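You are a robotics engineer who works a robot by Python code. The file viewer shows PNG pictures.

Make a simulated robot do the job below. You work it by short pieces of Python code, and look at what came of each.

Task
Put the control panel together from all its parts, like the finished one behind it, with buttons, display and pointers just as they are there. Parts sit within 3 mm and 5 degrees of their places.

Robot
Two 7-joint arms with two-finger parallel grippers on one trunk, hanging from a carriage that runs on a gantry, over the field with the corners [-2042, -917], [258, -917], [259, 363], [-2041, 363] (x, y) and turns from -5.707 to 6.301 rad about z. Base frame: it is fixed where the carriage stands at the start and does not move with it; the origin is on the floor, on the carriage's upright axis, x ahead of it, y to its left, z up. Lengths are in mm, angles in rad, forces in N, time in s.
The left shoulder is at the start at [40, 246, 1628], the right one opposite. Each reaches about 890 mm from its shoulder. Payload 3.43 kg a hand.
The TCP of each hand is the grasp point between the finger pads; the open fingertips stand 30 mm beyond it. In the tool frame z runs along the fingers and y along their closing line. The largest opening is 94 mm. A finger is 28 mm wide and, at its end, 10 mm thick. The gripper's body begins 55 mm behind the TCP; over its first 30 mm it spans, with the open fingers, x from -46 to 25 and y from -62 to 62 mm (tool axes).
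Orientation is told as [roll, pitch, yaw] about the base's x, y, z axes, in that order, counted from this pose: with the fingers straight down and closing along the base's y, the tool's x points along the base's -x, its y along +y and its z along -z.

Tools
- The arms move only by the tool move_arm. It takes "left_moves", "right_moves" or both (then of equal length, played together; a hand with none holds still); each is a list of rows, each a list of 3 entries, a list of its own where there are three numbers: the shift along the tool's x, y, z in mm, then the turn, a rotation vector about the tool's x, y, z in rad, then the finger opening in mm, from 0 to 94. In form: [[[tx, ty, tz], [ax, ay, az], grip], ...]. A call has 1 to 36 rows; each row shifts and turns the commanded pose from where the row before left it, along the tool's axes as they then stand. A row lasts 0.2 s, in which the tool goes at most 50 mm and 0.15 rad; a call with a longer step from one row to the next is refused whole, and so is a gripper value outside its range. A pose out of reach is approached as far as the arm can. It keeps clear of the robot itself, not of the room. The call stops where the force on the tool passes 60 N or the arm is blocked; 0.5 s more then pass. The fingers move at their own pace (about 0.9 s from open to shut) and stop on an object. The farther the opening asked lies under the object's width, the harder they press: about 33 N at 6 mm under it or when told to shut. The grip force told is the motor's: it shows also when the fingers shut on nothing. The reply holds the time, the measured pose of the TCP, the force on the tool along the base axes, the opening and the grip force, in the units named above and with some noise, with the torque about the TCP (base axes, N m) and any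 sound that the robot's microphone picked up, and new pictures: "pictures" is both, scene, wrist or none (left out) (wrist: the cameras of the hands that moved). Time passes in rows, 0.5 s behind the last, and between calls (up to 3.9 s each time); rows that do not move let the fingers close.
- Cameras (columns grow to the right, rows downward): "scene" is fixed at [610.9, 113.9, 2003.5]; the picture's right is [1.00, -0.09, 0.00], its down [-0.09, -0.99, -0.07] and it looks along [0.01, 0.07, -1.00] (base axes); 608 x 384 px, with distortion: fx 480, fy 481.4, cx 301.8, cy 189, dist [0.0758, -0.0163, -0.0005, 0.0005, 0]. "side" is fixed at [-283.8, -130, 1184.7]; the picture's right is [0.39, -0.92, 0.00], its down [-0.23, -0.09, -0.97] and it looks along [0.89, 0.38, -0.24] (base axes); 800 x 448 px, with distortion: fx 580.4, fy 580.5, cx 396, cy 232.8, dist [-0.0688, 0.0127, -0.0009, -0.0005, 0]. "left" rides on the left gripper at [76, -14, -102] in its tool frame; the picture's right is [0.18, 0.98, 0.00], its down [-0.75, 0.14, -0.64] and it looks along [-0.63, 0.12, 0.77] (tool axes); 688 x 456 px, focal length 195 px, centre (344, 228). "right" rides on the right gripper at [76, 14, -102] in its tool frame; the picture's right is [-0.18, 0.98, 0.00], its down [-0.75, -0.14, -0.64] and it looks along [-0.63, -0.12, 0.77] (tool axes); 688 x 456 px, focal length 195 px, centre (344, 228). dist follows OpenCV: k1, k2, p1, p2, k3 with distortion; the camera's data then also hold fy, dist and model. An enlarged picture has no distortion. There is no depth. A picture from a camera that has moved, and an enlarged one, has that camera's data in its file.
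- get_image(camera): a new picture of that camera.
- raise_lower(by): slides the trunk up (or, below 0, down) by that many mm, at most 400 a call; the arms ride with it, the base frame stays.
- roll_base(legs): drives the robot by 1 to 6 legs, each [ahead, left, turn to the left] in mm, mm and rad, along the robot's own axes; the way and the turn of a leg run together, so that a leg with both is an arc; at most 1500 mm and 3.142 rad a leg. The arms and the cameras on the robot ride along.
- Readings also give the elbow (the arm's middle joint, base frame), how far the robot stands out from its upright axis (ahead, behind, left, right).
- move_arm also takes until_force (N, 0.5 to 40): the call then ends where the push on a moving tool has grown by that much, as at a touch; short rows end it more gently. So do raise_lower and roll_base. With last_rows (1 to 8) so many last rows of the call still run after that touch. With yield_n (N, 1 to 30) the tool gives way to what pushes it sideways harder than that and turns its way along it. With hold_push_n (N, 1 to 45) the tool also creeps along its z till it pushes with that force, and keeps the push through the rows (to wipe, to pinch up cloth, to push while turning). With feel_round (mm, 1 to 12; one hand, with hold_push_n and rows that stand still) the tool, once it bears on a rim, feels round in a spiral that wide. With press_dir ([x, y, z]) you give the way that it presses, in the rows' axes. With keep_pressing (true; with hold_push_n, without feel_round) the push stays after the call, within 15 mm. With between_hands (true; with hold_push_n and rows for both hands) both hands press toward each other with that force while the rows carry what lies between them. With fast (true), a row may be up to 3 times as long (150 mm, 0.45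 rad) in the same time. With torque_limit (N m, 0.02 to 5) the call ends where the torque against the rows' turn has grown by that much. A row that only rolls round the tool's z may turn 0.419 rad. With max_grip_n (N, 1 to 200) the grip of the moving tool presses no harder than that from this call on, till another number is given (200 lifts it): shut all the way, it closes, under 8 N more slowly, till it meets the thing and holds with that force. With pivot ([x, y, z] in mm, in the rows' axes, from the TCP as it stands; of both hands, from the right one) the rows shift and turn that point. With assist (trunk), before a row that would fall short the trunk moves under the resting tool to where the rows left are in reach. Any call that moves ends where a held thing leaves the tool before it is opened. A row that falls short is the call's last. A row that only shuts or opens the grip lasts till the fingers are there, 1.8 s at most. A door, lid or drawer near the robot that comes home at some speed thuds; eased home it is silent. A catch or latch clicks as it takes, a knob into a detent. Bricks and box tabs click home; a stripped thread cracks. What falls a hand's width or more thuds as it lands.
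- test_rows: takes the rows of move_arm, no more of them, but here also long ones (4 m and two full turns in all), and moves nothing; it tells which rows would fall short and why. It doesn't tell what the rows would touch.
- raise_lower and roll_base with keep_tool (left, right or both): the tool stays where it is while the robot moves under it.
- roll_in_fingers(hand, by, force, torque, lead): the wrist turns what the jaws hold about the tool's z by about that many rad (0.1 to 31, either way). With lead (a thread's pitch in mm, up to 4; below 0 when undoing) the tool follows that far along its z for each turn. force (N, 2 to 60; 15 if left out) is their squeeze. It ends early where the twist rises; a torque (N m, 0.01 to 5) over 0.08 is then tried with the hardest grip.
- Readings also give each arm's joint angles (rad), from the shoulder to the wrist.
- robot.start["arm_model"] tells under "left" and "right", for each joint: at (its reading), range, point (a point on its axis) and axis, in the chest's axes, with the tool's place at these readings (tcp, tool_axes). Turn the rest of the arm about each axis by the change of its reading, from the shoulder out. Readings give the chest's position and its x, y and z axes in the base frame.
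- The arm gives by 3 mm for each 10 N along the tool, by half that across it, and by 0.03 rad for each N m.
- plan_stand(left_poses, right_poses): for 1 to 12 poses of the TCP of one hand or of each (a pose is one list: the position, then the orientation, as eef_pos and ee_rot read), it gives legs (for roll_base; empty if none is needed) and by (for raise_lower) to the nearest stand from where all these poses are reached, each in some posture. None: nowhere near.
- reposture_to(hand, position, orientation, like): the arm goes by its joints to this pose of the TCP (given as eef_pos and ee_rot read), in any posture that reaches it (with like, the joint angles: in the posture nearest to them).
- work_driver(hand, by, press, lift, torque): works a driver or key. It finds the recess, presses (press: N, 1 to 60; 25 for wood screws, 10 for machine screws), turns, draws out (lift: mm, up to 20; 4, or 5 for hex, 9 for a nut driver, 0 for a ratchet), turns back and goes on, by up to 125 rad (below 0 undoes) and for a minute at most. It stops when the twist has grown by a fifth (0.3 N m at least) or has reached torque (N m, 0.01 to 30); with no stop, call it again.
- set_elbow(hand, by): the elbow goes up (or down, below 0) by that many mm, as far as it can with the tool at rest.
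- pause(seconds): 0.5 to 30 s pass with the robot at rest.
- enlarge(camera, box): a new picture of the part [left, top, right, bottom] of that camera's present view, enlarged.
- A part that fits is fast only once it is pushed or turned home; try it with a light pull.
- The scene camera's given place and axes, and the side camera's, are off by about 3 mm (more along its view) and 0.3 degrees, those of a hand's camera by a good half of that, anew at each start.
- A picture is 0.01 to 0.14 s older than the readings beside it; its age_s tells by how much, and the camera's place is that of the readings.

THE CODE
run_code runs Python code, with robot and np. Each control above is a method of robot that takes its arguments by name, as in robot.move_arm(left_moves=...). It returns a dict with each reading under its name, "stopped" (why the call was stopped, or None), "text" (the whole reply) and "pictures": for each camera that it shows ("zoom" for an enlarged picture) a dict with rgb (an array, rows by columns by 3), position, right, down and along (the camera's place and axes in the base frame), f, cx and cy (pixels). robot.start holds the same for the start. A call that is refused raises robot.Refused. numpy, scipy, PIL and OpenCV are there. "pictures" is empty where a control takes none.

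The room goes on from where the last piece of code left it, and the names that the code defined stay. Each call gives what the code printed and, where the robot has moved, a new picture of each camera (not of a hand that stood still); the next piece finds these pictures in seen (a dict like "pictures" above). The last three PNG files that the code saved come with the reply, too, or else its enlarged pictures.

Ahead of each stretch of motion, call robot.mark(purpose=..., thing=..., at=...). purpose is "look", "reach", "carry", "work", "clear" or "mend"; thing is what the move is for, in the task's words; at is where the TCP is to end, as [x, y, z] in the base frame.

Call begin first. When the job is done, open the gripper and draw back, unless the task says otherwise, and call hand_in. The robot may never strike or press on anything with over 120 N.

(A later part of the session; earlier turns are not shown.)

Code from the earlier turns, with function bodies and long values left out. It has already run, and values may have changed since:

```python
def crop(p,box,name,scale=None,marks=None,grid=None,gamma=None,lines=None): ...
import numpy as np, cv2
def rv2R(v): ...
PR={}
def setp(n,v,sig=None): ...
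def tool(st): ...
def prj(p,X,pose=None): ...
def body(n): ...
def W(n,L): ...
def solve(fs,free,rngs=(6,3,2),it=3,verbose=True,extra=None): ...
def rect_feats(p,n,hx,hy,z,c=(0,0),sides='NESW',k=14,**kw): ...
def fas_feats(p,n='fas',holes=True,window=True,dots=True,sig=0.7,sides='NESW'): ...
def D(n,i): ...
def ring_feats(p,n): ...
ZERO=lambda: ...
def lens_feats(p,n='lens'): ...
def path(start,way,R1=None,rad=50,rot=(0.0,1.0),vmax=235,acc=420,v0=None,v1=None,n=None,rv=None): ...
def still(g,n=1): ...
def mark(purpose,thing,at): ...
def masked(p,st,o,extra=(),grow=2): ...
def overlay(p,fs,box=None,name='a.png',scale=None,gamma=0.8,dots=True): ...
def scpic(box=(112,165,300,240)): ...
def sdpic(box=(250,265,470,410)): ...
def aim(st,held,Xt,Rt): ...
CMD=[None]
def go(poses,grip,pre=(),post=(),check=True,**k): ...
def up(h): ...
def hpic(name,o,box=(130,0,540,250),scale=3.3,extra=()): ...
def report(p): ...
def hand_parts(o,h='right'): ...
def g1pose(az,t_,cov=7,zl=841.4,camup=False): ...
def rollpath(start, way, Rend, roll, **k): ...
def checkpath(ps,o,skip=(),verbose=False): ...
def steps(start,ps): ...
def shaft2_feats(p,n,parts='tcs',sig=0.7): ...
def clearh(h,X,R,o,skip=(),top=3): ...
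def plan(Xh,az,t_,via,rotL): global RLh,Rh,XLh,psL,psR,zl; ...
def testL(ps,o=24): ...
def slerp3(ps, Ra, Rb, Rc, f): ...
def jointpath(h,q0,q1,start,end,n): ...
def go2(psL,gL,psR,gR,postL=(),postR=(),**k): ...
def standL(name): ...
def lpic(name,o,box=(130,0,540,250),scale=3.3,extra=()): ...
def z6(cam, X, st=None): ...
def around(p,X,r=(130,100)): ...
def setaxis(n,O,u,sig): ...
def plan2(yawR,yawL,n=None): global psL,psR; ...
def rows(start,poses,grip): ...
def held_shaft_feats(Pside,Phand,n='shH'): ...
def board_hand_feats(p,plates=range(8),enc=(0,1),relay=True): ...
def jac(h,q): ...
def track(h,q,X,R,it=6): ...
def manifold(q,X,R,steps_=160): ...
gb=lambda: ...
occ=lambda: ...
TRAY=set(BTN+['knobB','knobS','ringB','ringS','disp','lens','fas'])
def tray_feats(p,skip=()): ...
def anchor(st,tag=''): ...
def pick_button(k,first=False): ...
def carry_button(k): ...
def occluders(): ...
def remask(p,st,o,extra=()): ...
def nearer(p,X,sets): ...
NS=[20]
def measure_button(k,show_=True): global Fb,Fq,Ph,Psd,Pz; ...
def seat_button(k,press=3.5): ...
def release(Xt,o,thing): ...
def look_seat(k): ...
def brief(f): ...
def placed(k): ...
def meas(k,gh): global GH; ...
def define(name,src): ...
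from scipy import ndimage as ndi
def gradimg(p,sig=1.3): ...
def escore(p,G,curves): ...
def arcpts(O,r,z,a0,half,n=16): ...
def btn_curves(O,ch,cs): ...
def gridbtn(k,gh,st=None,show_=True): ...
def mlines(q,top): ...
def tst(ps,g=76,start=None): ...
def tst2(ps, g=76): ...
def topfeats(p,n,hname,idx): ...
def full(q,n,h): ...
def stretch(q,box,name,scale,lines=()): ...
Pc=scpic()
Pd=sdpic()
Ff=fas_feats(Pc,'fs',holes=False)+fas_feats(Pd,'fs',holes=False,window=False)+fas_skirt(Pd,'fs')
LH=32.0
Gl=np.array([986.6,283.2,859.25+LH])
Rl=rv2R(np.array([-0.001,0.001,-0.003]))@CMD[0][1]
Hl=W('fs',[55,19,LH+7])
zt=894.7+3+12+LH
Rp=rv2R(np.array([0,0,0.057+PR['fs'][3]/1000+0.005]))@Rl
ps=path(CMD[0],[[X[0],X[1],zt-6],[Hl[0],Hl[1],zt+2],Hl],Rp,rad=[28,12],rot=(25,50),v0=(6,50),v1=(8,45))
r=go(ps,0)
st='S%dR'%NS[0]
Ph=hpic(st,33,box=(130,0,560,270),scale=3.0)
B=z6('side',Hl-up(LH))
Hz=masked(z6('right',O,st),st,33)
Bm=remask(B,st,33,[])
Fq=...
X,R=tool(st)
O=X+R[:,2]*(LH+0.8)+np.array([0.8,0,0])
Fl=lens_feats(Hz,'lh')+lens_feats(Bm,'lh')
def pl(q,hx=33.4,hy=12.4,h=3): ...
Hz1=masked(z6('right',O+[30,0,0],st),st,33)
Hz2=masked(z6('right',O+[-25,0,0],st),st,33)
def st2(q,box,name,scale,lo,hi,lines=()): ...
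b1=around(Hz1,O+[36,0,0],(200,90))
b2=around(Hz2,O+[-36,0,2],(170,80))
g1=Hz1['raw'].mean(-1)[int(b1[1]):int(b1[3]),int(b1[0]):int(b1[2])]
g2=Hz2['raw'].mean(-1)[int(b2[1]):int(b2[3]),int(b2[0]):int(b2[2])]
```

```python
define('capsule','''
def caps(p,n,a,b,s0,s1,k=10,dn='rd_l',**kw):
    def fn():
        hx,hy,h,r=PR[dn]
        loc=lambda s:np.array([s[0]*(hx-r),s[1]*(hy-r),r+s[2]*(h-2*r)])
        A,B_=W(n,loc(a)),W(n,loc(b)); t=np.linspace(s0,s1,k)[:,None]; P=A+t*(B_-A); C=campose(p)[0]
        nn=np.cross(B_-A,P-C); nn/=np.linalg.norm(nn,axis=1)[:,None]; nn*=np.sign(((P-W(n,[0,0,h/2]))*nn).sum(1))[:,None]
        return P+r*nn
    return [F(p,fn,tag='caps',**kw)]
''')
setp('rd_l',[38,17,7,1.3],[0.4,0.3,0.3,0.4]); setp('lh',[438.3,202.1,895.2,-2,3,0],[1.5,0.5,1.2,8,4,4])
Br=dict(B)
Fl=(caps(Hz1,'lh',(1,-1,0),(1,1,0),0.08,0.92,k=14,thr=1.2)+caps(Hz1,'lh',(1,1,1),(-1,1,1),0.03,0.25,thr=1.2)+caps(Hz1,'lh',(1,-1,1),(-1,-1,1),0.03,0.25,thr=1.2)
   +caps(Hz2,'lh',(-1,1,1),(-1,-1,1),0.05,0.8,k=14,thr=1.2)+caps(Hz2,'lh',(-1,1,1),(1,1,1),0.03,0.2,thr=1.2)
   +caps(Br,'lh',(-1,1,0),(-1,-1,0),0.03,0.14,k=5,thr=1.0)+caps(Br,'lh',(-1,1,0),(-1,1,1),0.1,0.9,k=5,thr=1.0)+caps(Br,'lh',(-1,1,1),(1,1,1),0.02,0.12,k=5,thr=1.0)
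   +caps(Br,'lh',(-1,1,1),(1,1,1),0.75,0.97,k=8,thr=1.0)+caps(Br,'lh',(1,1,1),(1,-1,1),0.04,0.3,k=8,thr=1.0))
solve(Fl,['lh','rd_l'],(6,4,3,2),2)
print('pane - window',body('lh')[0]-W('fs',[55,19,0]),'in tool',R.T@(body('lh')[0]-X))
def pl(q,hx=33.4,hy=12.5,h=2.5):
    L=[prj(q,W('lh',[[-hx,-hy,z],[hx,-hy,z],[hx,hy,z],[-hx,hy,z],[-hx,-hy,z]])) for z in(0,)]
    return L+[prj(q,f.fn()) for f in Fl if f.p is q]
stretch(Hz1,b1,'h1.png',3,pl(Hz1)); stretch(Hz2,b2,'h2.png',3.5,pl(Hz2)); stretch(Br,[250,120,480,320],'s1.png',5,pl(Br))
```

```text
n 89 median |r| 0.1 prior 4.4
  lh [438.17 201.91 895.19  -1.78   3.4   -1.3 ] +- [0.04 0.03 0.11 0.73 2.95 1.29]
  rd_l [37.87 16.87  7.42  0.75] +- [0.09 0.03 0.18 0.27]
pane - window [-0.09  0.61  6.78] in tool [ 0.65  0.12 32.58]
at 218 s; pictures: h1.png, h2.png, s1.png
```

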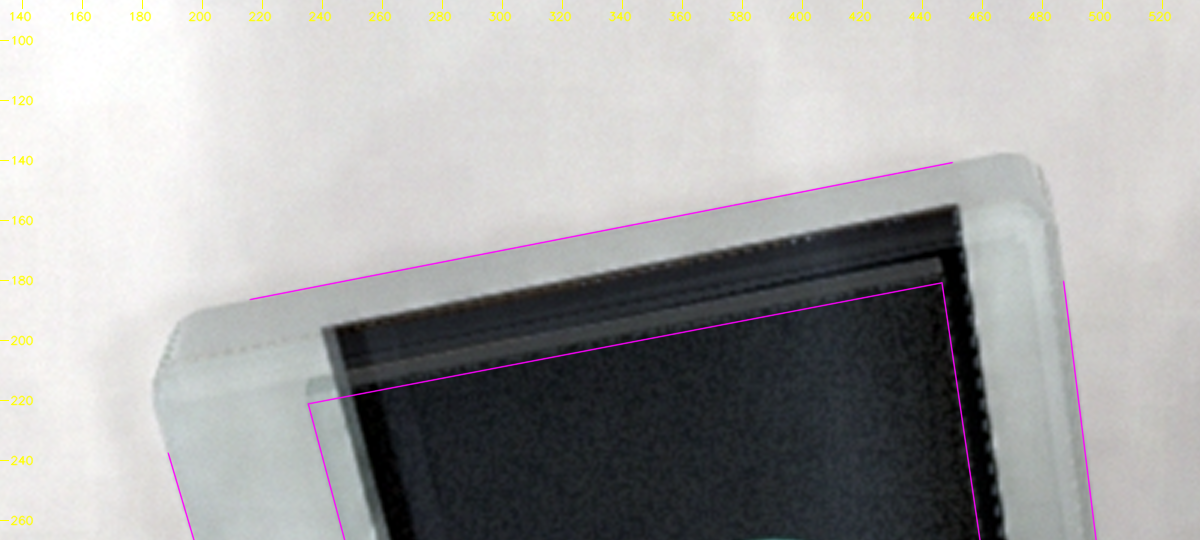

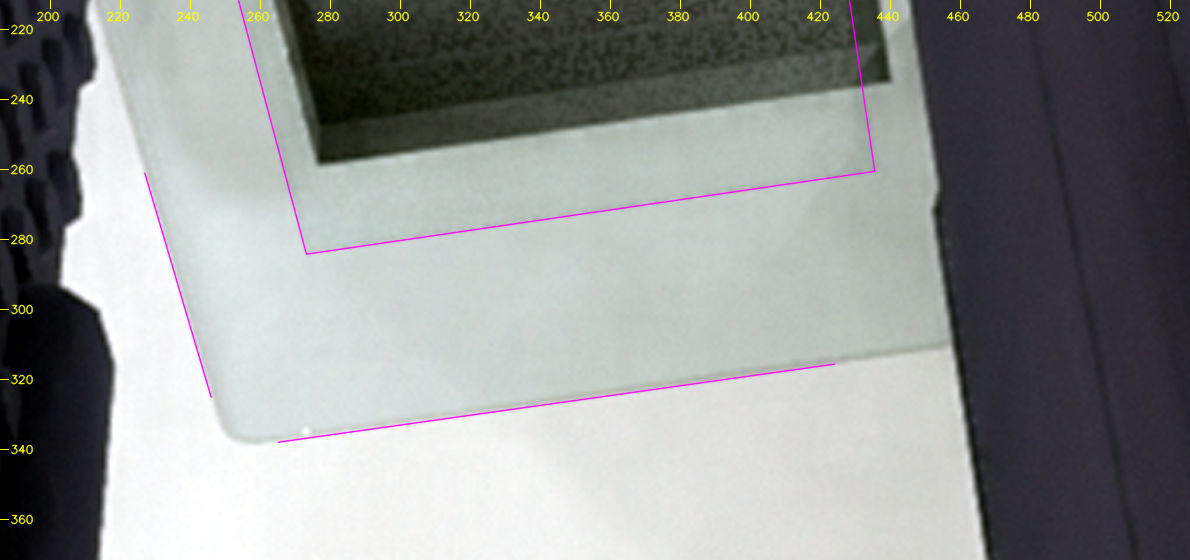

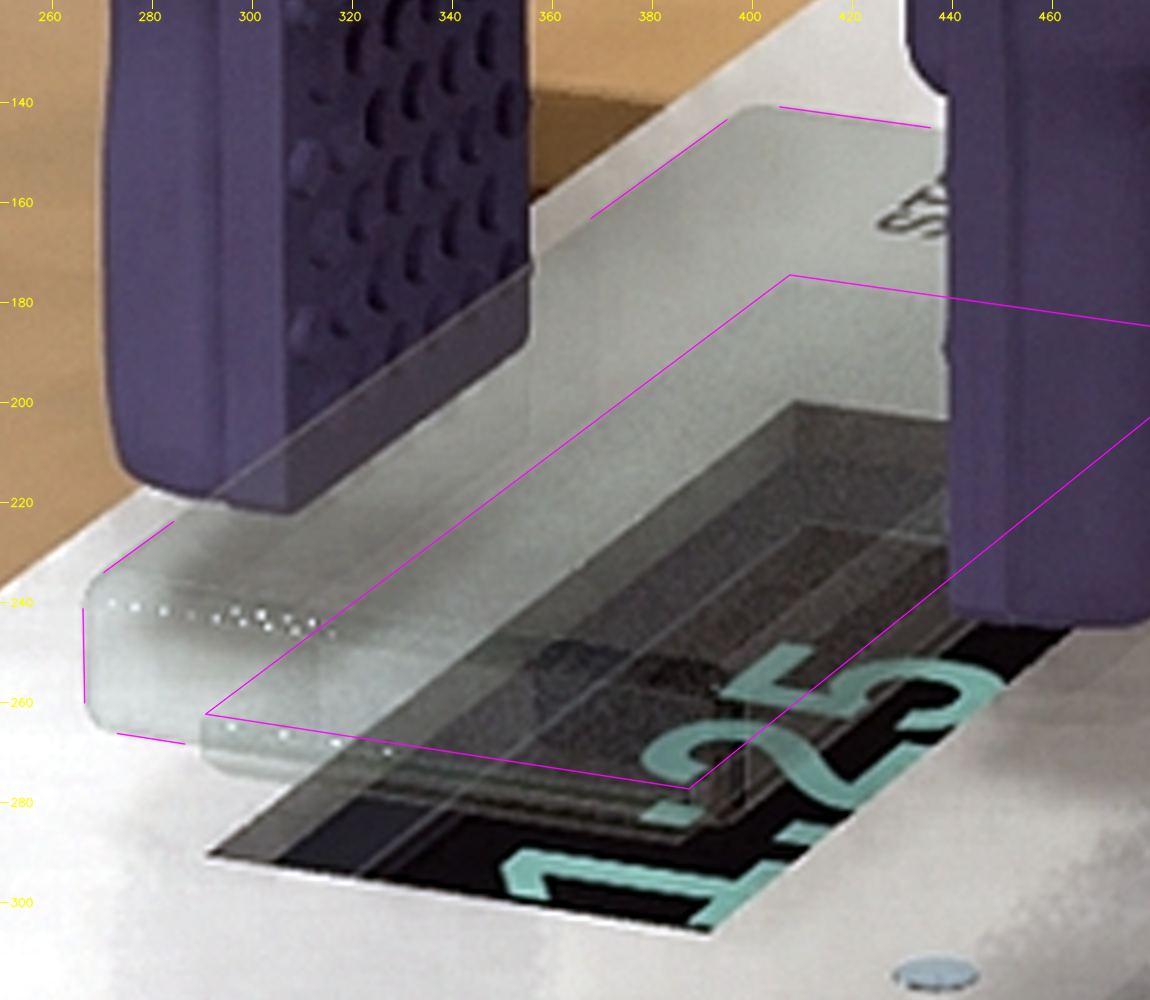

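```python
anchor(st,'pane')
X,R=tool(st); Xt,Ra=aim(st,'lh',W('fs',[55,19,0]),body('fs')[1]); Rc=Ra@R.T@CMD[0][1]
r=go([(Xt+up(h),Rc) for h in (5.3,3.6,1.8,0,-2,-3.7)],0,until_force=18,check=False)
print(Xt,r['right_eef_pos'],r['right_ft_force'],r['right_moment'])
B=z6('side',Xt-up(LH)); PR['lh']=np.array([*W('fs',[55,19,0]),PR['fs'][3],0,0])
Fl=(caps(B,'lh',(-1,1,0),(-1,-1,0),0.03,0.14,k=5,thr=1.0)+caps(B,'lh',(-1,1,0),(-1,1,1),0.1,0.9,k=5,thr=1.0)+caps(B,'lh',(-1,1,1),(1,1,1),0.02,0.12,k=5,thr=1.0)
   +caps(B,'lh',(-1,1,1),(1,1,1),0.75,0.97,k=8,thr=1.0)+caps(B,'lh',(1,1,1),(1,-1,1),0.04,0.3,k=8,thr=1.0))
stretch(B,around(B,Xt-up(LH),(150,110)),'s1.png',4,[prj(B,f.fn()) for f in Fl])
```

```text
t 219.7 stop None | R [437.0, 201.7, 922.0] [-0.002, -0.001, -3.136] F [-0.5, -3.2, 12.2] M [0.02, -0.07, -0.04] open 32.9 18.7
    ["right joints allow a turn about the tool's z of: [4.887, -2.269]", 'heard: snap']
   rows 6 reading-cmd [-0.71  0.24  4.71] [ 6.46 -1.22 -0.02] elbow [543.4, -145.1, 1116.0] chest z 1419.9
[437.71 201.46 920.99] [437.0, 201.7, 922.0] [-0.5, -3.2, 12.2] [0.02, -0.07, -0.04]
at 220 s; pictures: scene, right, side, s1.png
```

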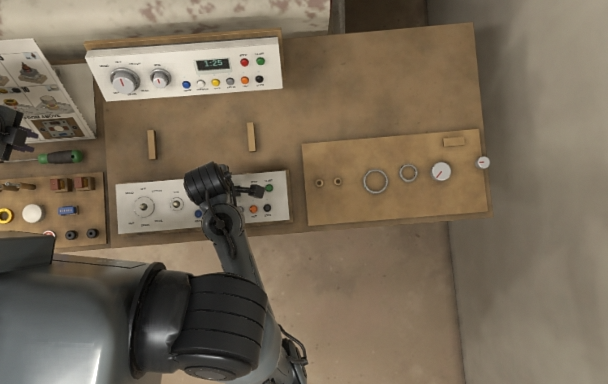

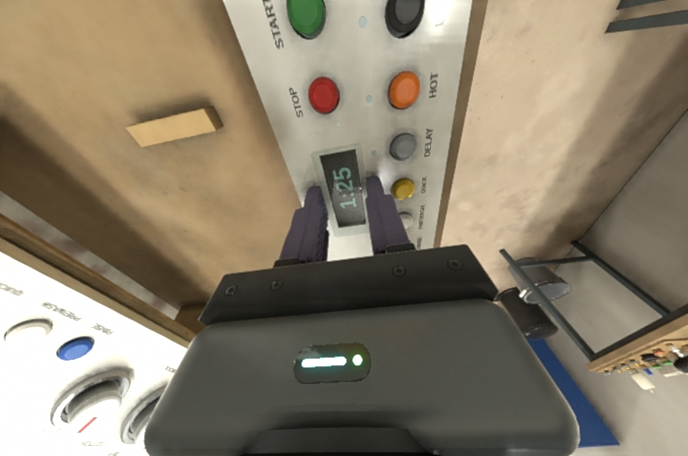

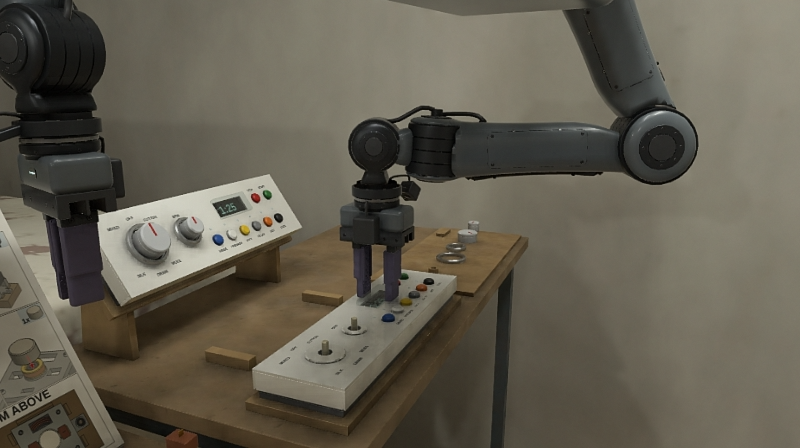

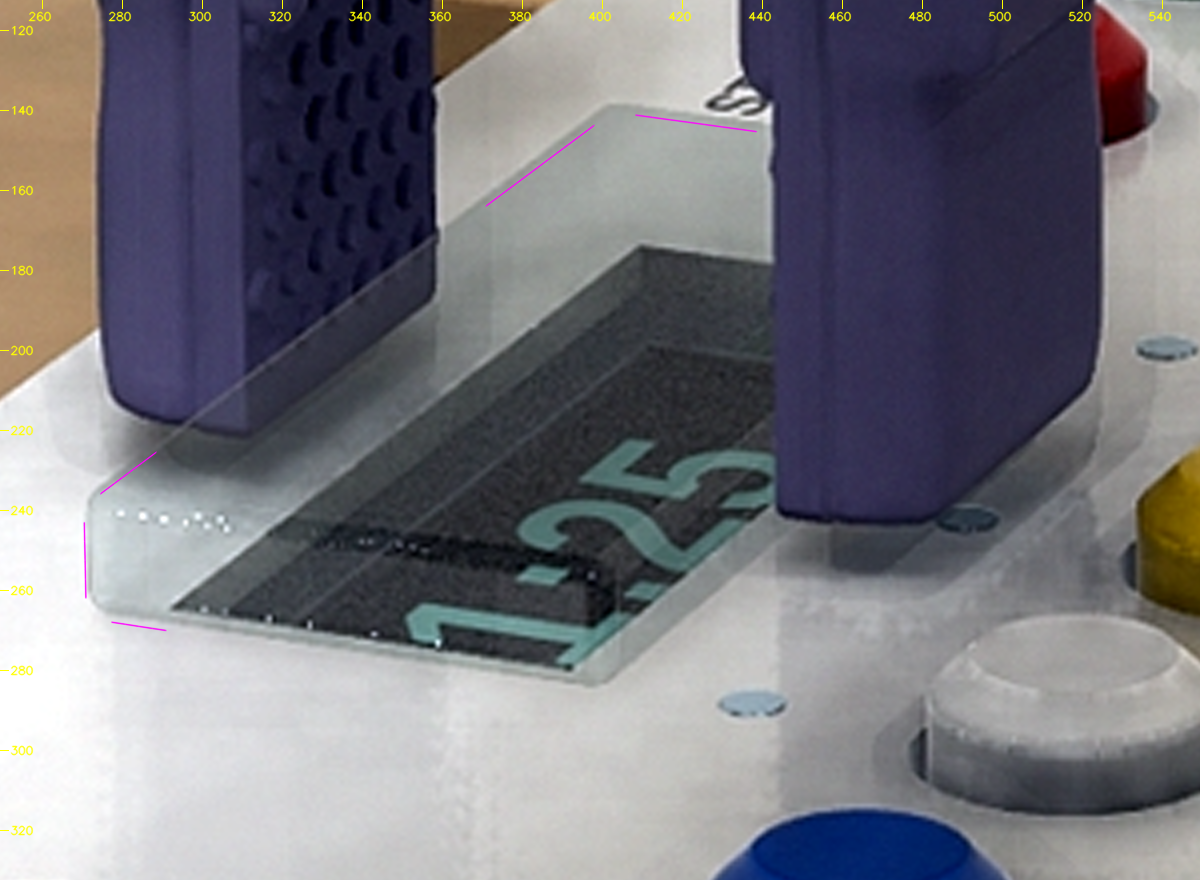

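```python
define('pull','''
def pull(Xn,thing,h=1.8):
    mark('work',thing,Xn); Rc=CMD[0][1]
    r=go([(Xn+up(h),Rc)],0,post=still(0,2),check=False); print('PULL',r['right_mean force'],'dz',r['right_eef_pos'][2]-Xn[2]); return r
''')
Xn=Xt+up(0.5); r=pull(Xn,'display pane'); assert r['right_mean force'][2]<-2.5
release(Xn,42,'display pane')
RH=32.0
Gr=np.array([*PR['ringB'][:2],847.35+RH]); X=CMD[0][0]; Rr=CMD[0][1]
mark('reach','big ring',Gr)
ps=path(CMD[0],[X+up(26),Gr+up(58),Gr+up(13)],Rr,rad=[12,28],v0=(6,70),v1=(10,60))
r=go(ps,[42,42,73])
NS[0]+=1; st='S%dR'%NS[0]
Ph=hpic(st,73,box=(130,20,560,270),scale=3.0)
Fq=tray_feats(Ph)+ring_feats(Ph,'ringB') if False else tray_feats(Ph)
solve(Fq,[st],(14,9,5,3,2),2); report(Ph)
overlay(Ph,Fq,None,'h1.png',scale=0.9,gamma=0.8); brief('ring_feats')
```

```text
t 220.4 stop None | R [437.0, 201.7, 922.0] [-0.002, -0.001, -3.136] F [-0.2, -0.9, -2.7] M [0.11, -0.01, -0.03] open 32.9 18.7
    ["right joints allow a turn about the tool's z of: [4.887, -2.269]"]
   rows 3 reading-cmd [-0.71  0.24 -1.29] [ 6.46 -1.22 -0.02] elbow [543.4, -145.1, 1116.0] chest z 1419.6
PULL [-0.31, 0.51, -2.76] dz 0.5142596865858877
t 221.5 stop None | R [437.0, 201.8, 922.0] [-0.002, -0.001, -3.136] F [-0.5, -0.6, -0.3] M [-0.01, 0.0, 0.0] open 42.2 0.0
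    ["right joints allow a turn about the tool's z of: [4.887, -2.269]"]
   rows 2 reading-cmd [-0.71  0.34  0.51] [ 6.46 -1.22 -0.02] elbow [543.4, -145.1, 1116.0] chest z 1419.7
t 224.6 stop None | R [794.0, 199.9, 893.1] [-0.002, -0.002, -3.136] F [-0.1, 0.3, 0.3] M [0.0, -0.01, 0.01] open 73.2 0.0
    ["right joints allow a turn about the tool's z of: [6.283, -1.396]"]
   rows 14 reading-cmd [ 0.74 -0.58  0.75] [ 6.45 -0.22 -0.02] elbow [494.1, -3.1, 1077.8] chest z 1420.1
n 46 median |r| 1.05 prior 0.8
  S39R [ 0.64 -0.4   0.71  5.08  0.34 -0.52] +- [0.1  0.11 0.16 1.96 1.85 1.08]
true [793.89 200.08 893.06] | cmd-true [-0.64  0.4  -0.71] [-5.1 -0.3  0.5] | read-true [ 0.11 -0.18  0.04] [ 1.4 -0.6  0.5] | cam-true [ 2.95 -0.43 -0.85] [0.4 0.1 0.9]
== ring_feats (p, n)

   'rd' n -1 [] + ->k 
   p 'cam' [] 'scene' compare_op:bool(==) pop_jump_if_false:to L1 arcF + NULL p, n D + NULL k 0 call2 k build_tuple <code object <lambda> at 0x7f3ccf1a7a50, file "<string>", line 28> make_function set_function_attribute:closure 80 False 20 ('near', 'k') call7 arcF + NULL p, n D + NULL k 1 call2 D + NULL k 2 call2 180 16 ('k',) call6 + return_value 
   silF + NULL p, n D + NULL k 0 call2 1 5.5 4 ('k',) call6 arcF + NULL p, n D + NULL k 1 call2 D + NULL k 2 call2 180 16 ('k',) call6 + arcF + NULL p, n D + NULL k 0 call2 0 60 2 ('thr',) call6 + return_value
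at 225 s; pictures: scene, right, side, h1.png
```

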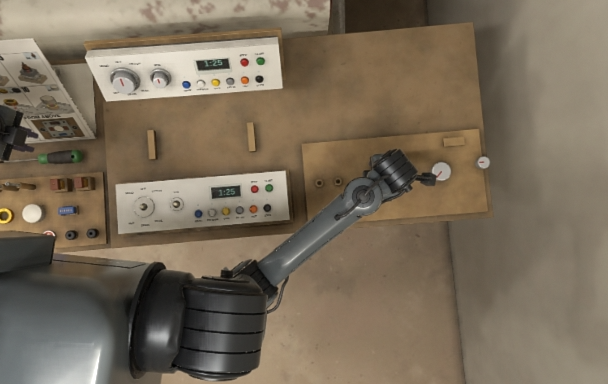

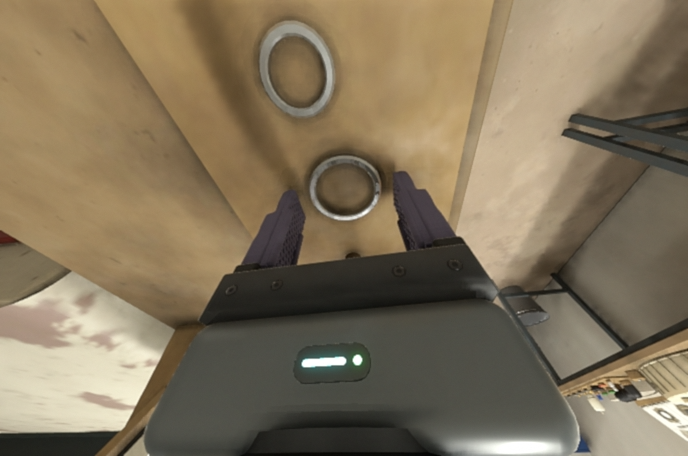

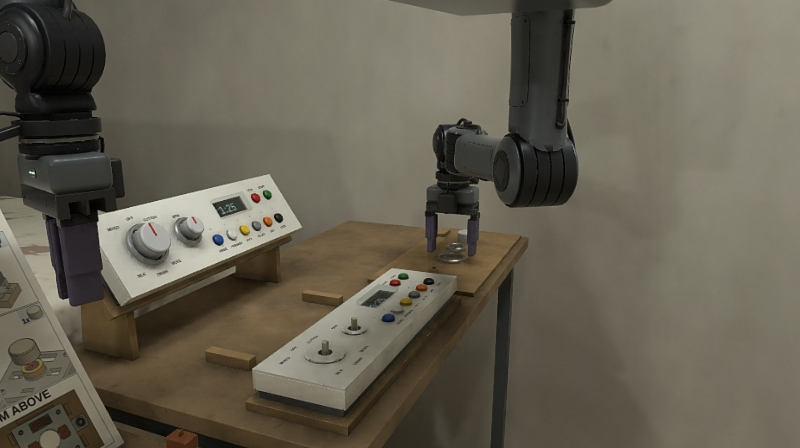

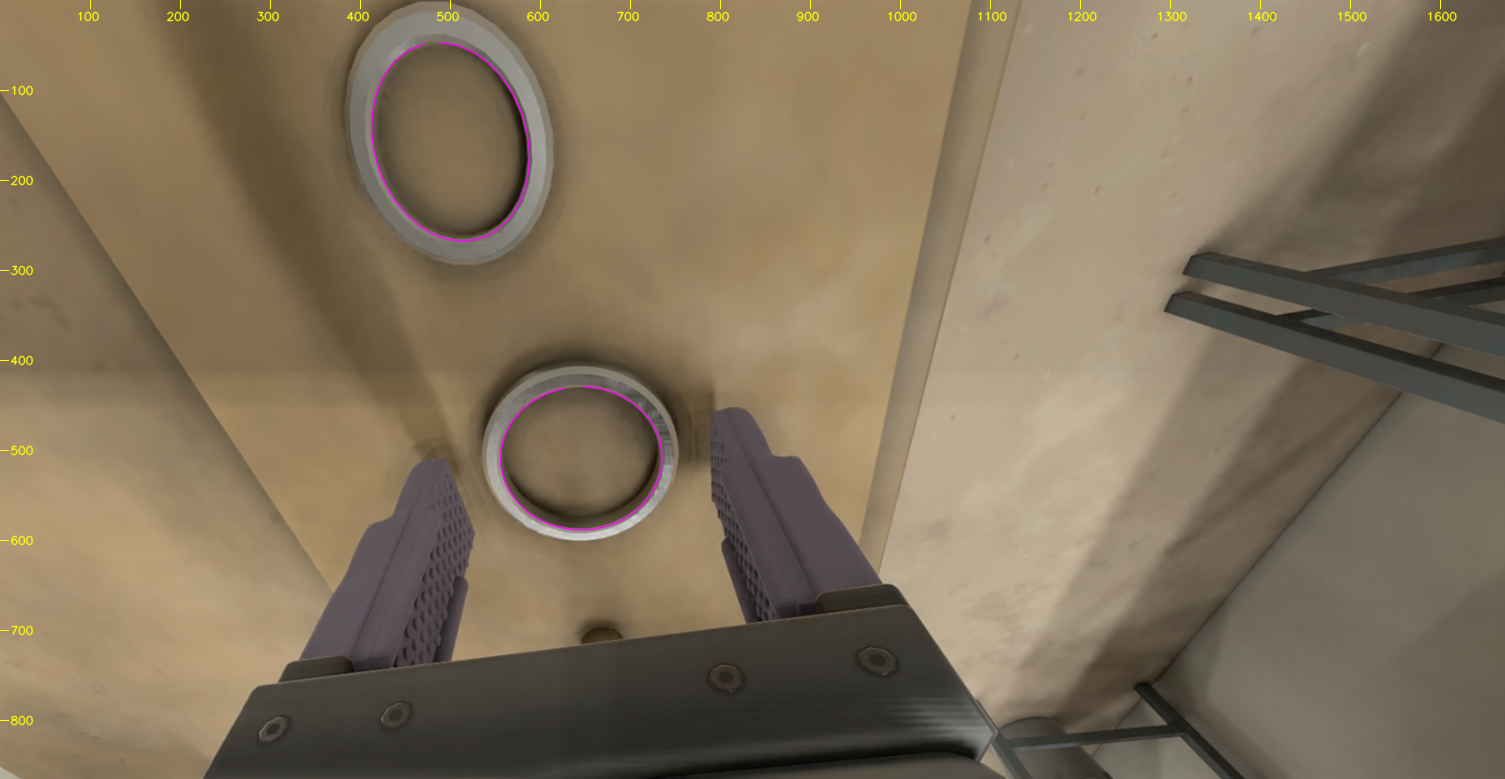

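```python
anchor(st,'ringB pick')
Gr=np.array([*PR['ringB'][:2],847.35+31.8])
r=go(path(CMD[0],[Gr],Rr,vmax=50),73,post=still(0),max_grip_n=22)
print(r['right_opening'],r['right_grasp_force'],r['right_ft_force']); assert 56<r['right_opening']<61
TRAY.discard('ringB'); RH=r['right_eef_pos'][2]-847.35
Hr=W('fs',[-135,0,31.8+7]); X=CMD[0][0]; mark('carry','big ring',Hr-up(7))
zt=914+31.8
ps=path(CMD[0],[[X[0],X[1],zt-6],[Hr[0],Hr[1],zt+2],Hr],Rr,rad=[30,9],v0=(6,50),v1=(10,45))
print([p[0].round(0) for p in ps[-6:]],tst2(ps,0))
r=go(ps,0)
NS[0]+=1; st='S%dR'%NS[0]
Ph=hpic(st,59,box=(130,0,560,270),scale=3.0)
O=Hr-up(31.8); B=z6('side',O); crop(B,around(B,O,(200,130)),'s1.png',scale=3,gamma=0.8)
crop(dict(Ph,rgb=Ph['raw']),[200,0,1100,750],'h1.png',scale=1.3,gamma=0.9)
```

```text
t 226.4 stop None | R [793.9, 202.6, 878.9] [0.006, -0.002, -3.136] F [0.5, -0.6, 0.8] M [-0.03, -0.02, 0.01] open 59.2 13.6
    ["right joints allow a turn about the tool's z of: [6.283, -1.571]"]
   rows 4 reading-cmd [ 0.64  2.12 -0.25] [-1.55 -0.27 -0.  ] elbow [496.9, -5.6, 1080.0] chest z 1420.1
59.2 13.6 [0.5, -0.6, 0.8]
[array([320., 184., 947.]), array([285., 183., 947.]), array([261., 182., 948.]), array([249., 182., 943.]), array([248., 182., 932.]), array([248., 182., 927.])] OK
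t 230.7 stop None | R [248.4, 183.6, 926.4] [0.006, -0.002, -3.136] F [0.2, -0.9, 0.0] M [0.01, 0.0, 0.0] open 59.0 19.5
    ["right joints allow a turn about the tool's z of: [4.363, -2.967]"]
   rows 19 reading-cmd [ 0.11  1.54 -0.81] [-1.55 -0.27 -0.  ] elbow [530.1, -40.7, 1085.5] chest z 1420.5
at 231 s; pictures: scene, right, side, s1.png, h1.png
```

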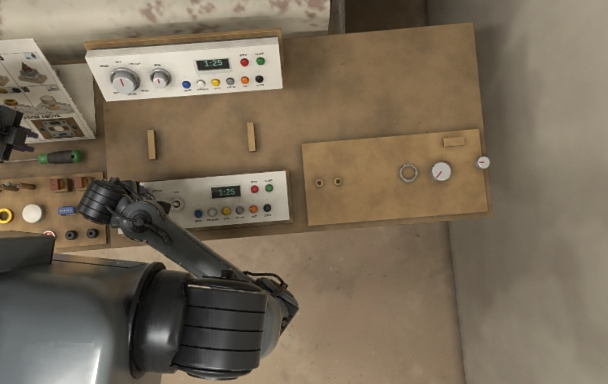

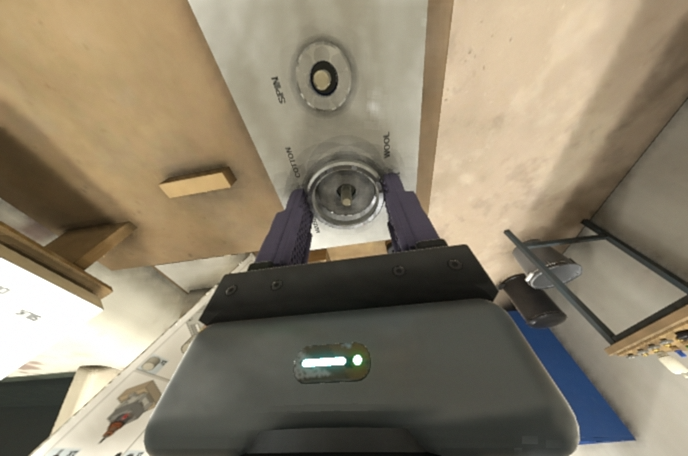

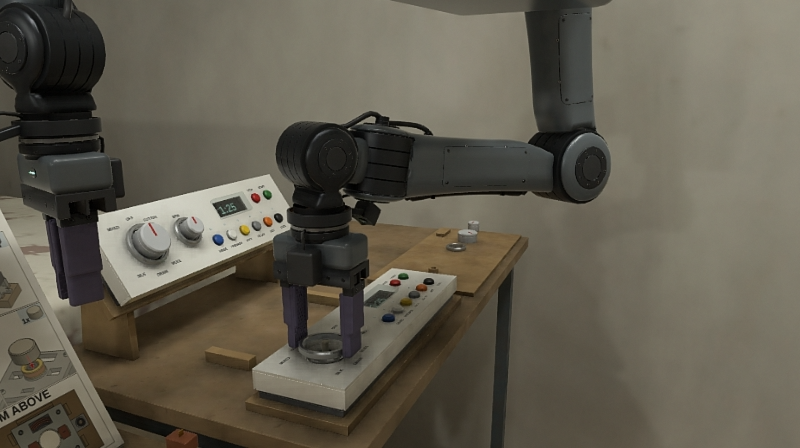

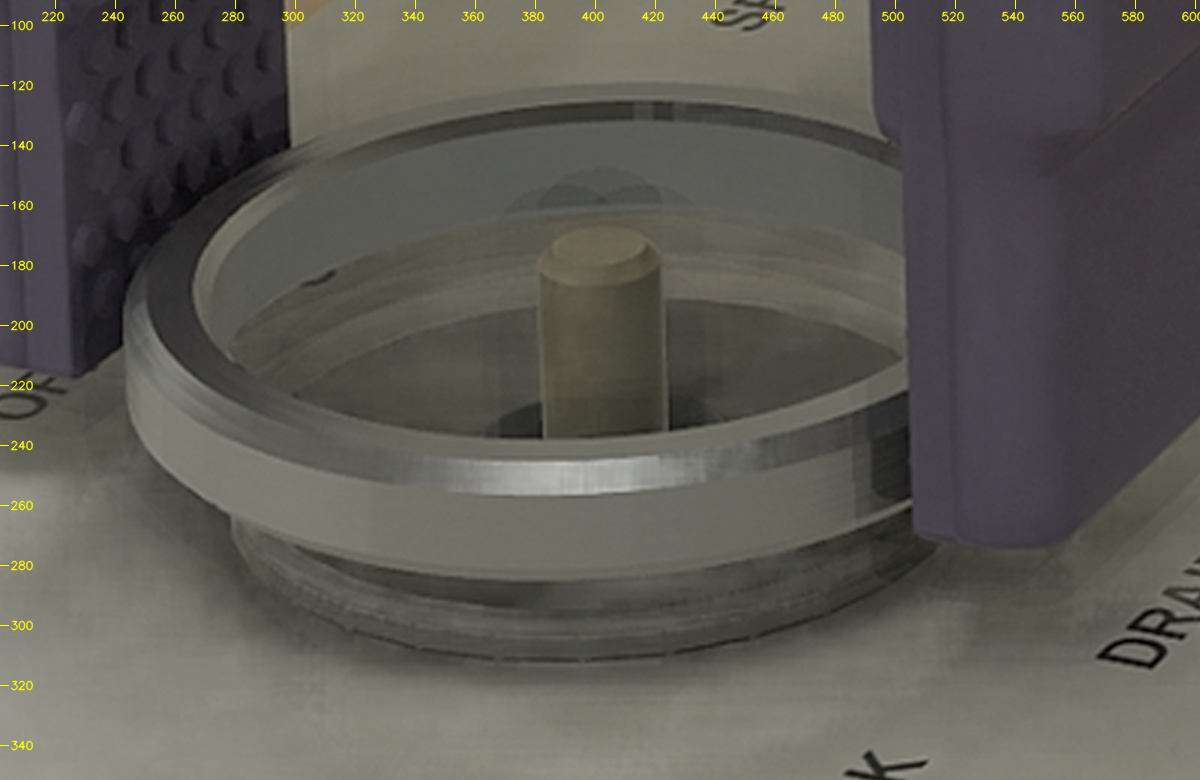

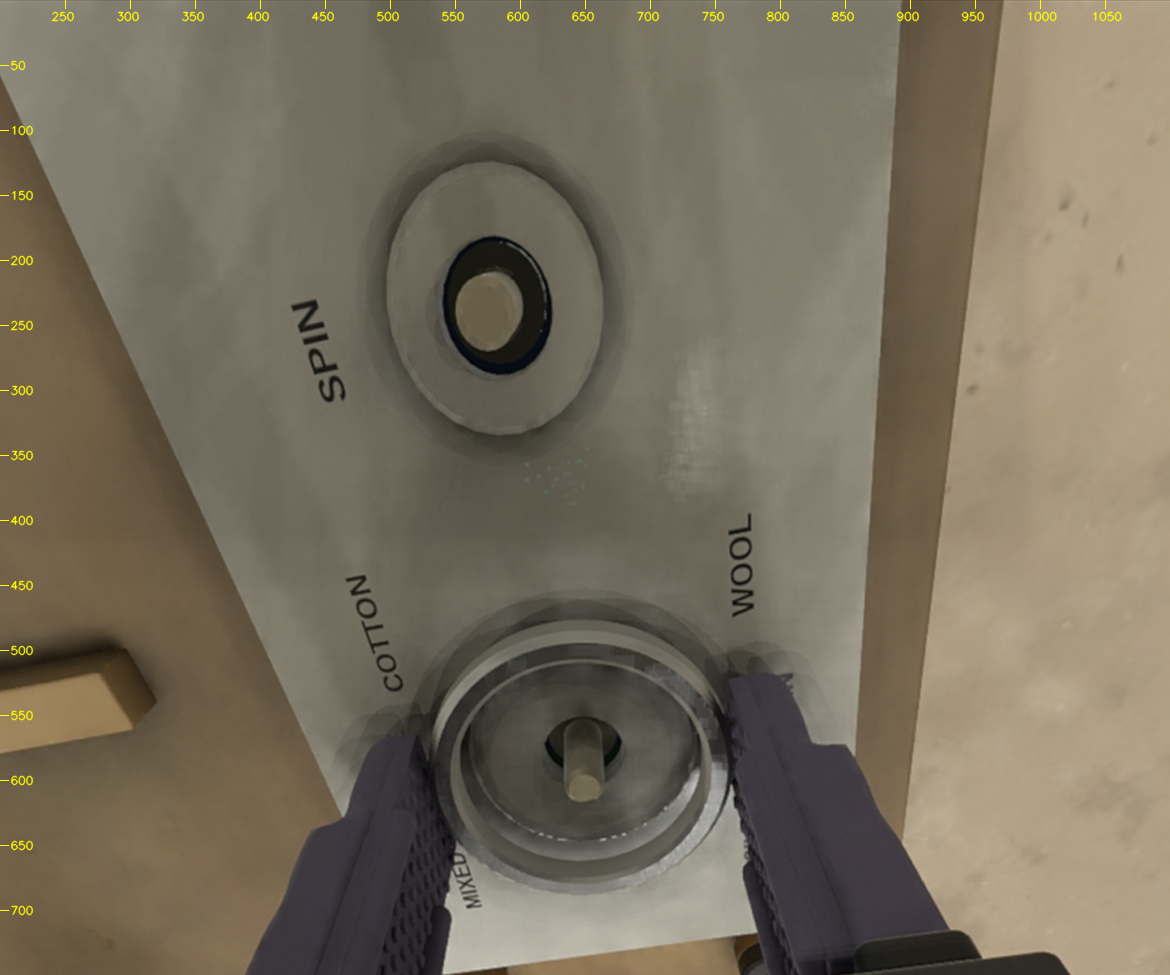

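```python
define('measring','''
setp('bo',[24.,16.,8.9,3.0],[0.6,0.6,0.5,0.4])
def measring(which,o,RH):
    global Ph,B,Hz,Fq,Fr
    c={'B':(-135,0),'S':(-60,0)}[which]; dn='rd'+which
    X,R=tool(st); O=X+R[:,2]*RH
    held=[np.vstack([circ(O+up(z),PR[dn][0]+1.5,20) for z in(-1,8.5)])]
    Pq=remask(Ph,st,o,held)
    Fq=fas_feats(Pq,'fs',holes=False,window=False)
    if which=='B': Fq+=arcF(Pq,'fs',D('bo',1),2.3,180,c=(-60,0),k=20,thr=1.5)
    solve(Fq,[st,'bo'],(12,8,5,3,2),2); report(Ph)
    X,R=tool(st); O=X+R[:,2]*RH
    setp('rh',[*O,0,0,0],[1.5,0.4,1,0.001,5,25]); PRI[dn]=(PR[dn].copy(),np.array([0.4,0.25,0.15]))
    Hz=masked(z6('right',O+up(3),st),st,o); B=remask(z6('side',O),st,o,[])
    Fr=(silF(B,'rh',D(dn,0),0.8,4.5,k=5,thr=1.5)+arcF(B,'rh',D(dn,0),0.1,70,k=20,thr=1.5)+arcF(B,'rh',D(dn,1),D(dn,2),60,k=16,thr=1.5)+arcF(B,'rh',D(dn,1),D(dn,2),60,near=False,k=16,thr=1.5)
        +arcF(Hz,'rh',D(dn,0),0.1,55,k=16,thr=1.5)+arcF(Hz,'rh',D(dn,1),D(dn,2),60,k=16,thr=1.5))
    solve(Fr,['rh',dn],(9,6,4,3,2),2)
    print('ring - boss',body('rh')[0]-W('fs',[*c,0]),'in tool',R.T@(body('rh')[0]-X))
    rb=PR['bo'][0 if which=='B' else 1]
    ex=lambda q:[prj(q,f.fn()) for f in Fr if f.p is q]+[prj(q,W('fs',circ([*c,0],rb,40)))]
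    crop(dict(Hz,rgb=Hz['raw']),[60,0,630,456],'h1.png',scale=2,lines=ex(Hz),gamma=0.9); crop(dict(B,rgb=B['raw']),around(B,O,(200,130)),'s1.png',scale=3,lines=ex(B),gamma=0.8)
''')
measring('B',59,RH)
```

```text
n 71 median |r| 0.17 prior 1.4
  S40R [-0.15  0.8  -0.   -1.01  1.15  0.69] +- [0.05 0.1  0.07 1.38 0.94 1.02]
  bo [24.   15.89  8.9   3.  ] +- [0.6  0.02 0.5  0.4 ]
true [248.14 182.87 927.21] | cmd-true [ 0.15 -0.8   0.  ] [ 1.  -1.2 -0.7] | read-true [ 0.26  0.73 -0.81] [-0.5 -1.4 -0.7] | cam-true [ 1.54 -0.83  0.08] [-0.3  0.1 -1.4]
n 65 median |r| 0.17 prior 4.5
  rh [248.47 182.6  896.33   0.    -3.23  11.67] +- [0.06 0.04 0.06 0.   2.18 1.93]
  rdB [29.85 24.61  6.98] +- [0.05 0.05 0.07]
ring - boss [0.19 0.53 7.92] in tool [ 0.44  0.1  30.87]
at 231 s; pictures: h1.png, s1.png
```

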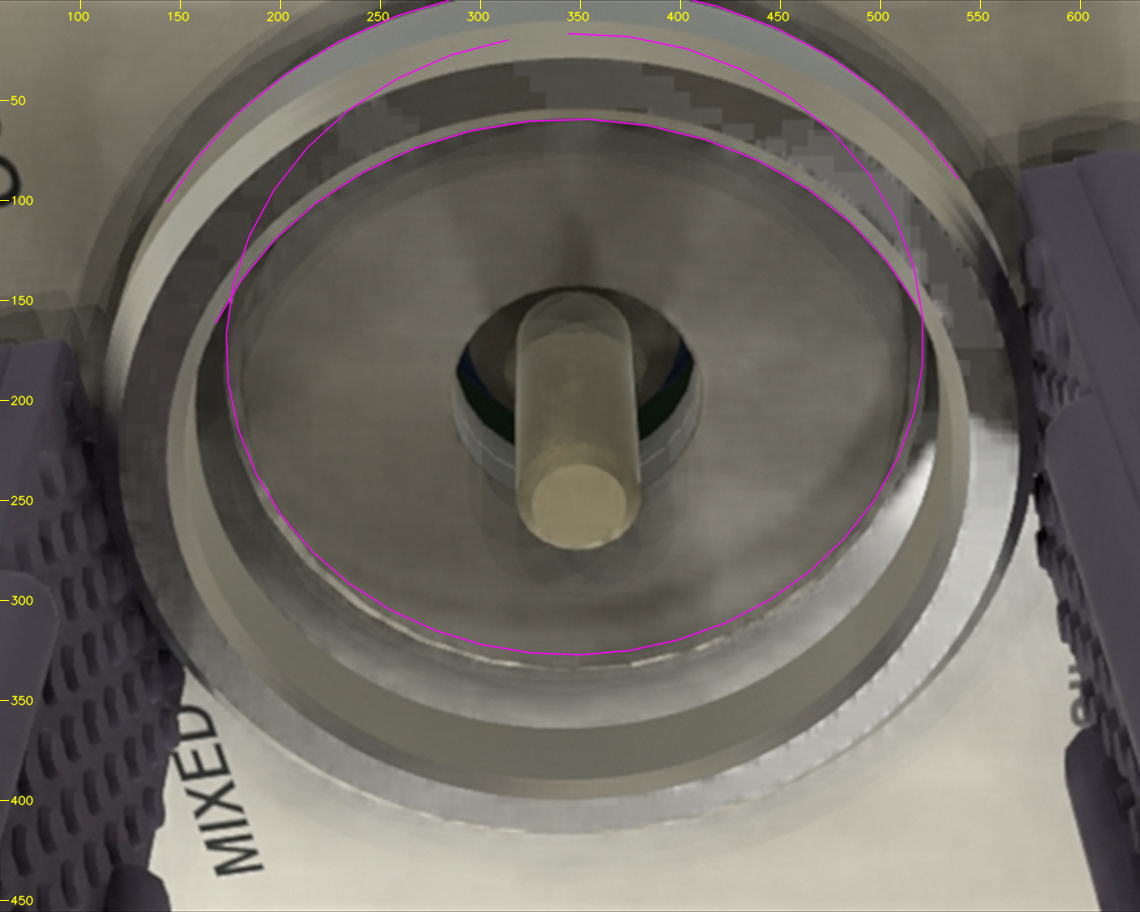

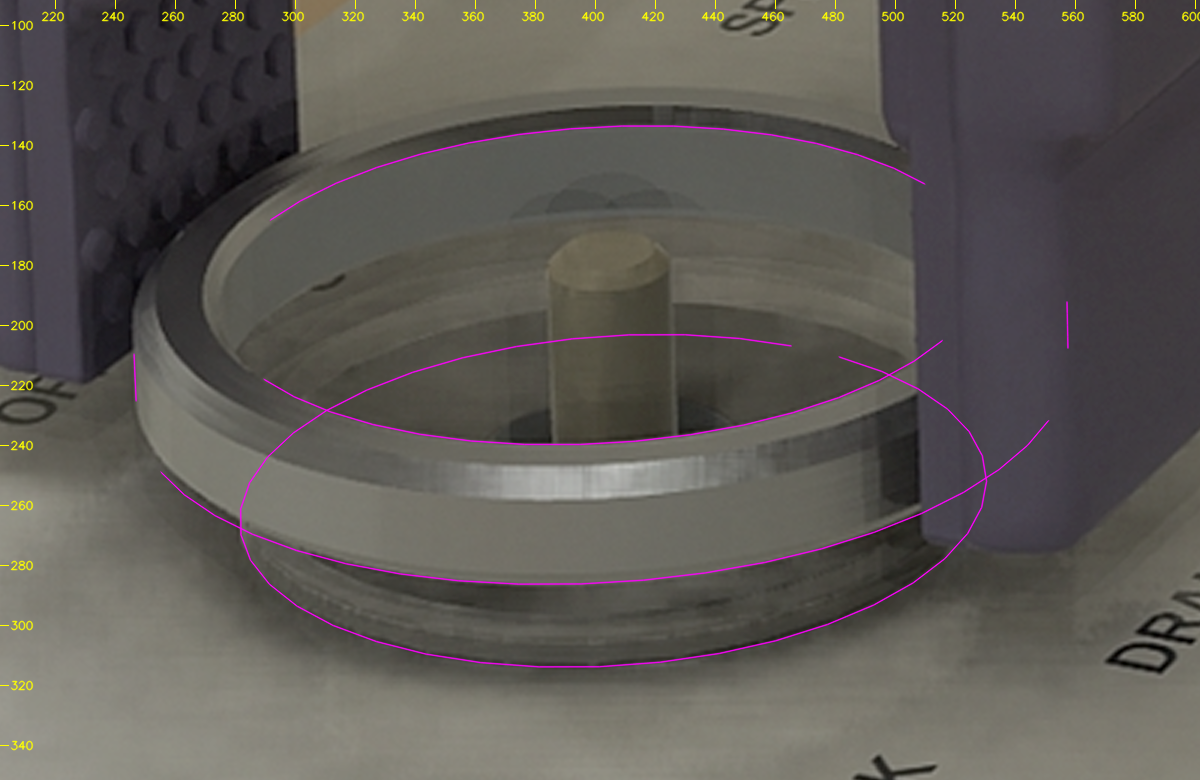

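```python
define('seatring','''
def seatring(which):
    global Xt
    c={'B':(-135,0),'S':(-60,0)}[which]; anchor(st,'ring'+which)
    Xt=CMD[0][0]+W('fs',[*c,0])-body('rh')[0]; Rc=CMD[0][1]; h0=CMD[0][0][2]-Xt[2]
    r=go([(Xt+up(h),Rc) for h in (h0-1.8,3.9,2,0,-2,-3.7)],0,until_force=18,check=False)
    print(Xt,r['right_eef_pos'],r['right_ft_force'],r['right_moment'])
    O=W('fs',[*c,0]); B=z6('side',O); dn='rd'+which
    crop(B,around(B,O,(200,130)),'s1.png',scale=3,gamma=0.8,lines=[prj(B,circ(O,PR[dn][0],48)),prj(B,circ(O+up(7),PR[dn][1],48))])
    return r
''')
r=seatring('B')
```

```text
t 232.1 stop None | R [248.8, 182.6, 919.6] [0.005, -0.004, -3.136] F [2.0, -2.8, 11.1] M [-0.08, -0.05, 0.03] open 59.0 19.3
    ["right joints allow a turn about the tool's z of: [4.363, -3.142]"]
   rows 6 reading-cmd [0.85 0.27 4.02] [-0.56  1.74 -0.01] elbow [531.3, -40.8, 1085.1] chest z 1420.8
[247.95 182.33 919.28] [248.8, 182.6, 919.6] [2.0, -2.8, 11.1] [-0.08, -0.05, 0.03]
at 232 s; pictures: scene, right, side, s1.png
```

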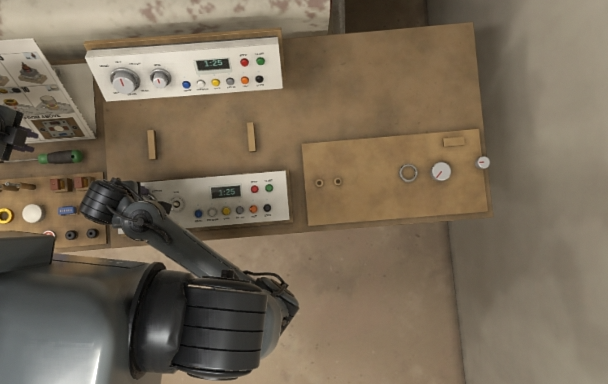

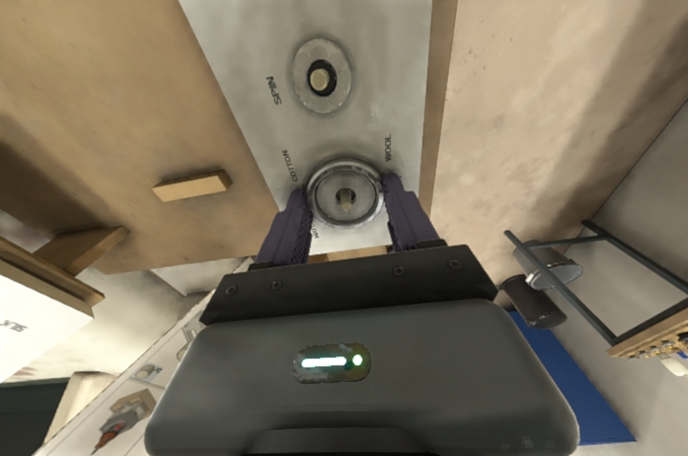

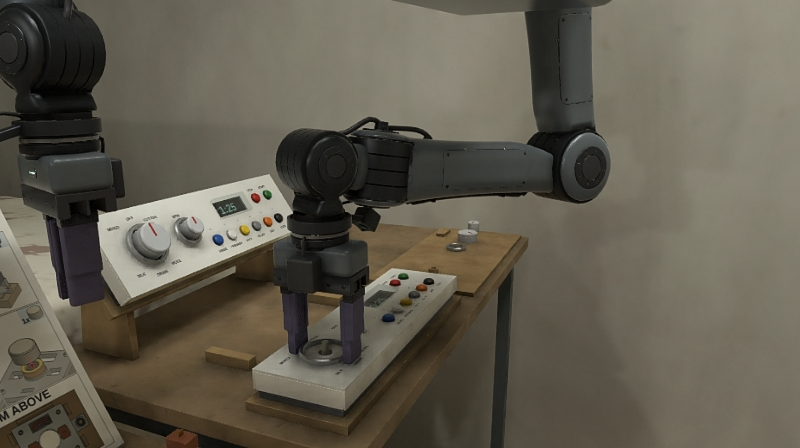

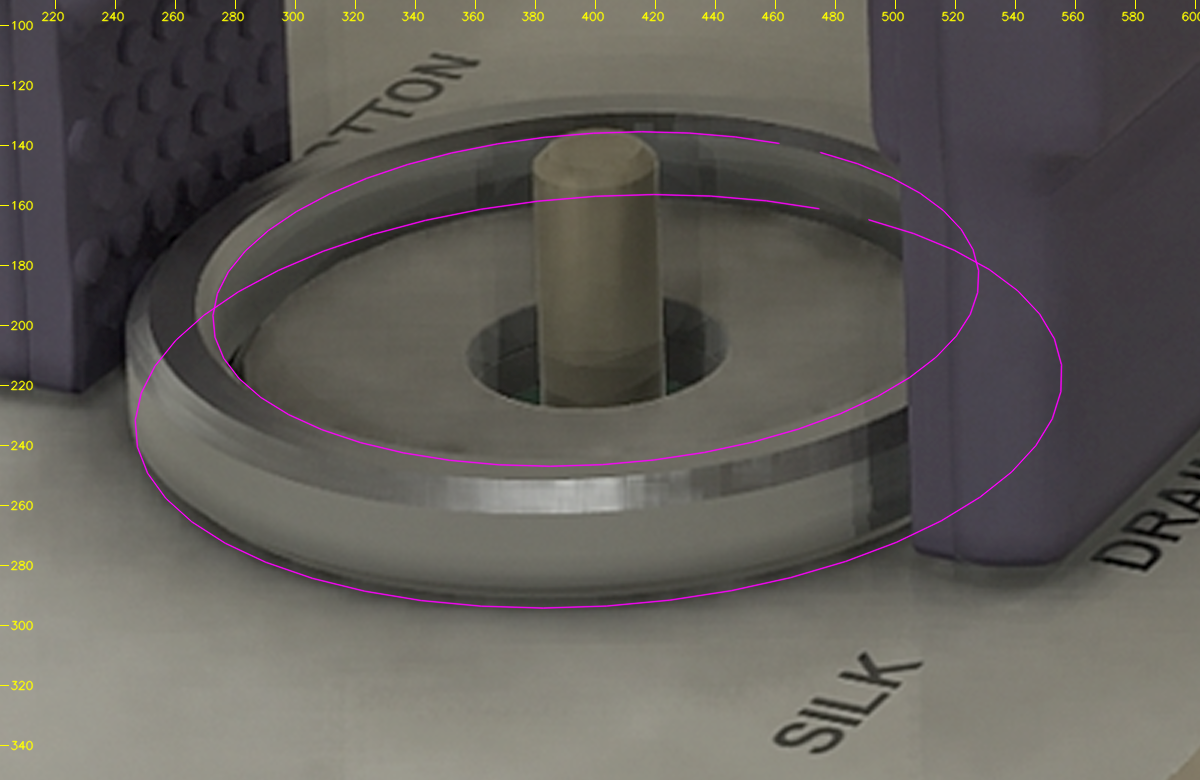

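```python
O=W('fs',[-135,0,0]); B=remask(z6('side',O),st,59,[]); dn='rdB'
NS[0]+=1; st='S%dR'%NS[0]; Ph=hpic(st,59,box=(130,0,560,270),scale=3.0)
measring('B',59,30.9)
```

```text
n 71 median |r| 0.2 prior 9.4
  S41R [-0.37  0.1   3.92 -1.79  1.55  1.02] +- [0.04 0.09 0.07 1.33 0.88 1.01]
  bo [24.   15.88  8.9   3.  ] +- [0.6  0.02 0.5  0.4 ]
true [247.58 182.43 919.51] | cmd-true [ 0.37 -0.1  -3.92] [ 1.8 -1.6 -1. ] | read-true [1.22 0.17 0.09] [ 1.2  0.2 -1. ] | cam-true [ 1.36 -0.73  0.95] [-1.5  1.  -1.3]
n 61 median |r| 0.61 prior 13.6
  rh [249.11 182.2  888.67   0.    10.53 -51.7 ] +- [0.07 0.05 0.07 0.   2.77 2.53]
  rdB [29.31 24.37  6.83] +- [0.06 0.06 0.09]
ring - boss [0.82 0.14 0.26] in tool [ 1.64  0.05 30.83]
at 232 s; pictures: h1.png, s1.png
```

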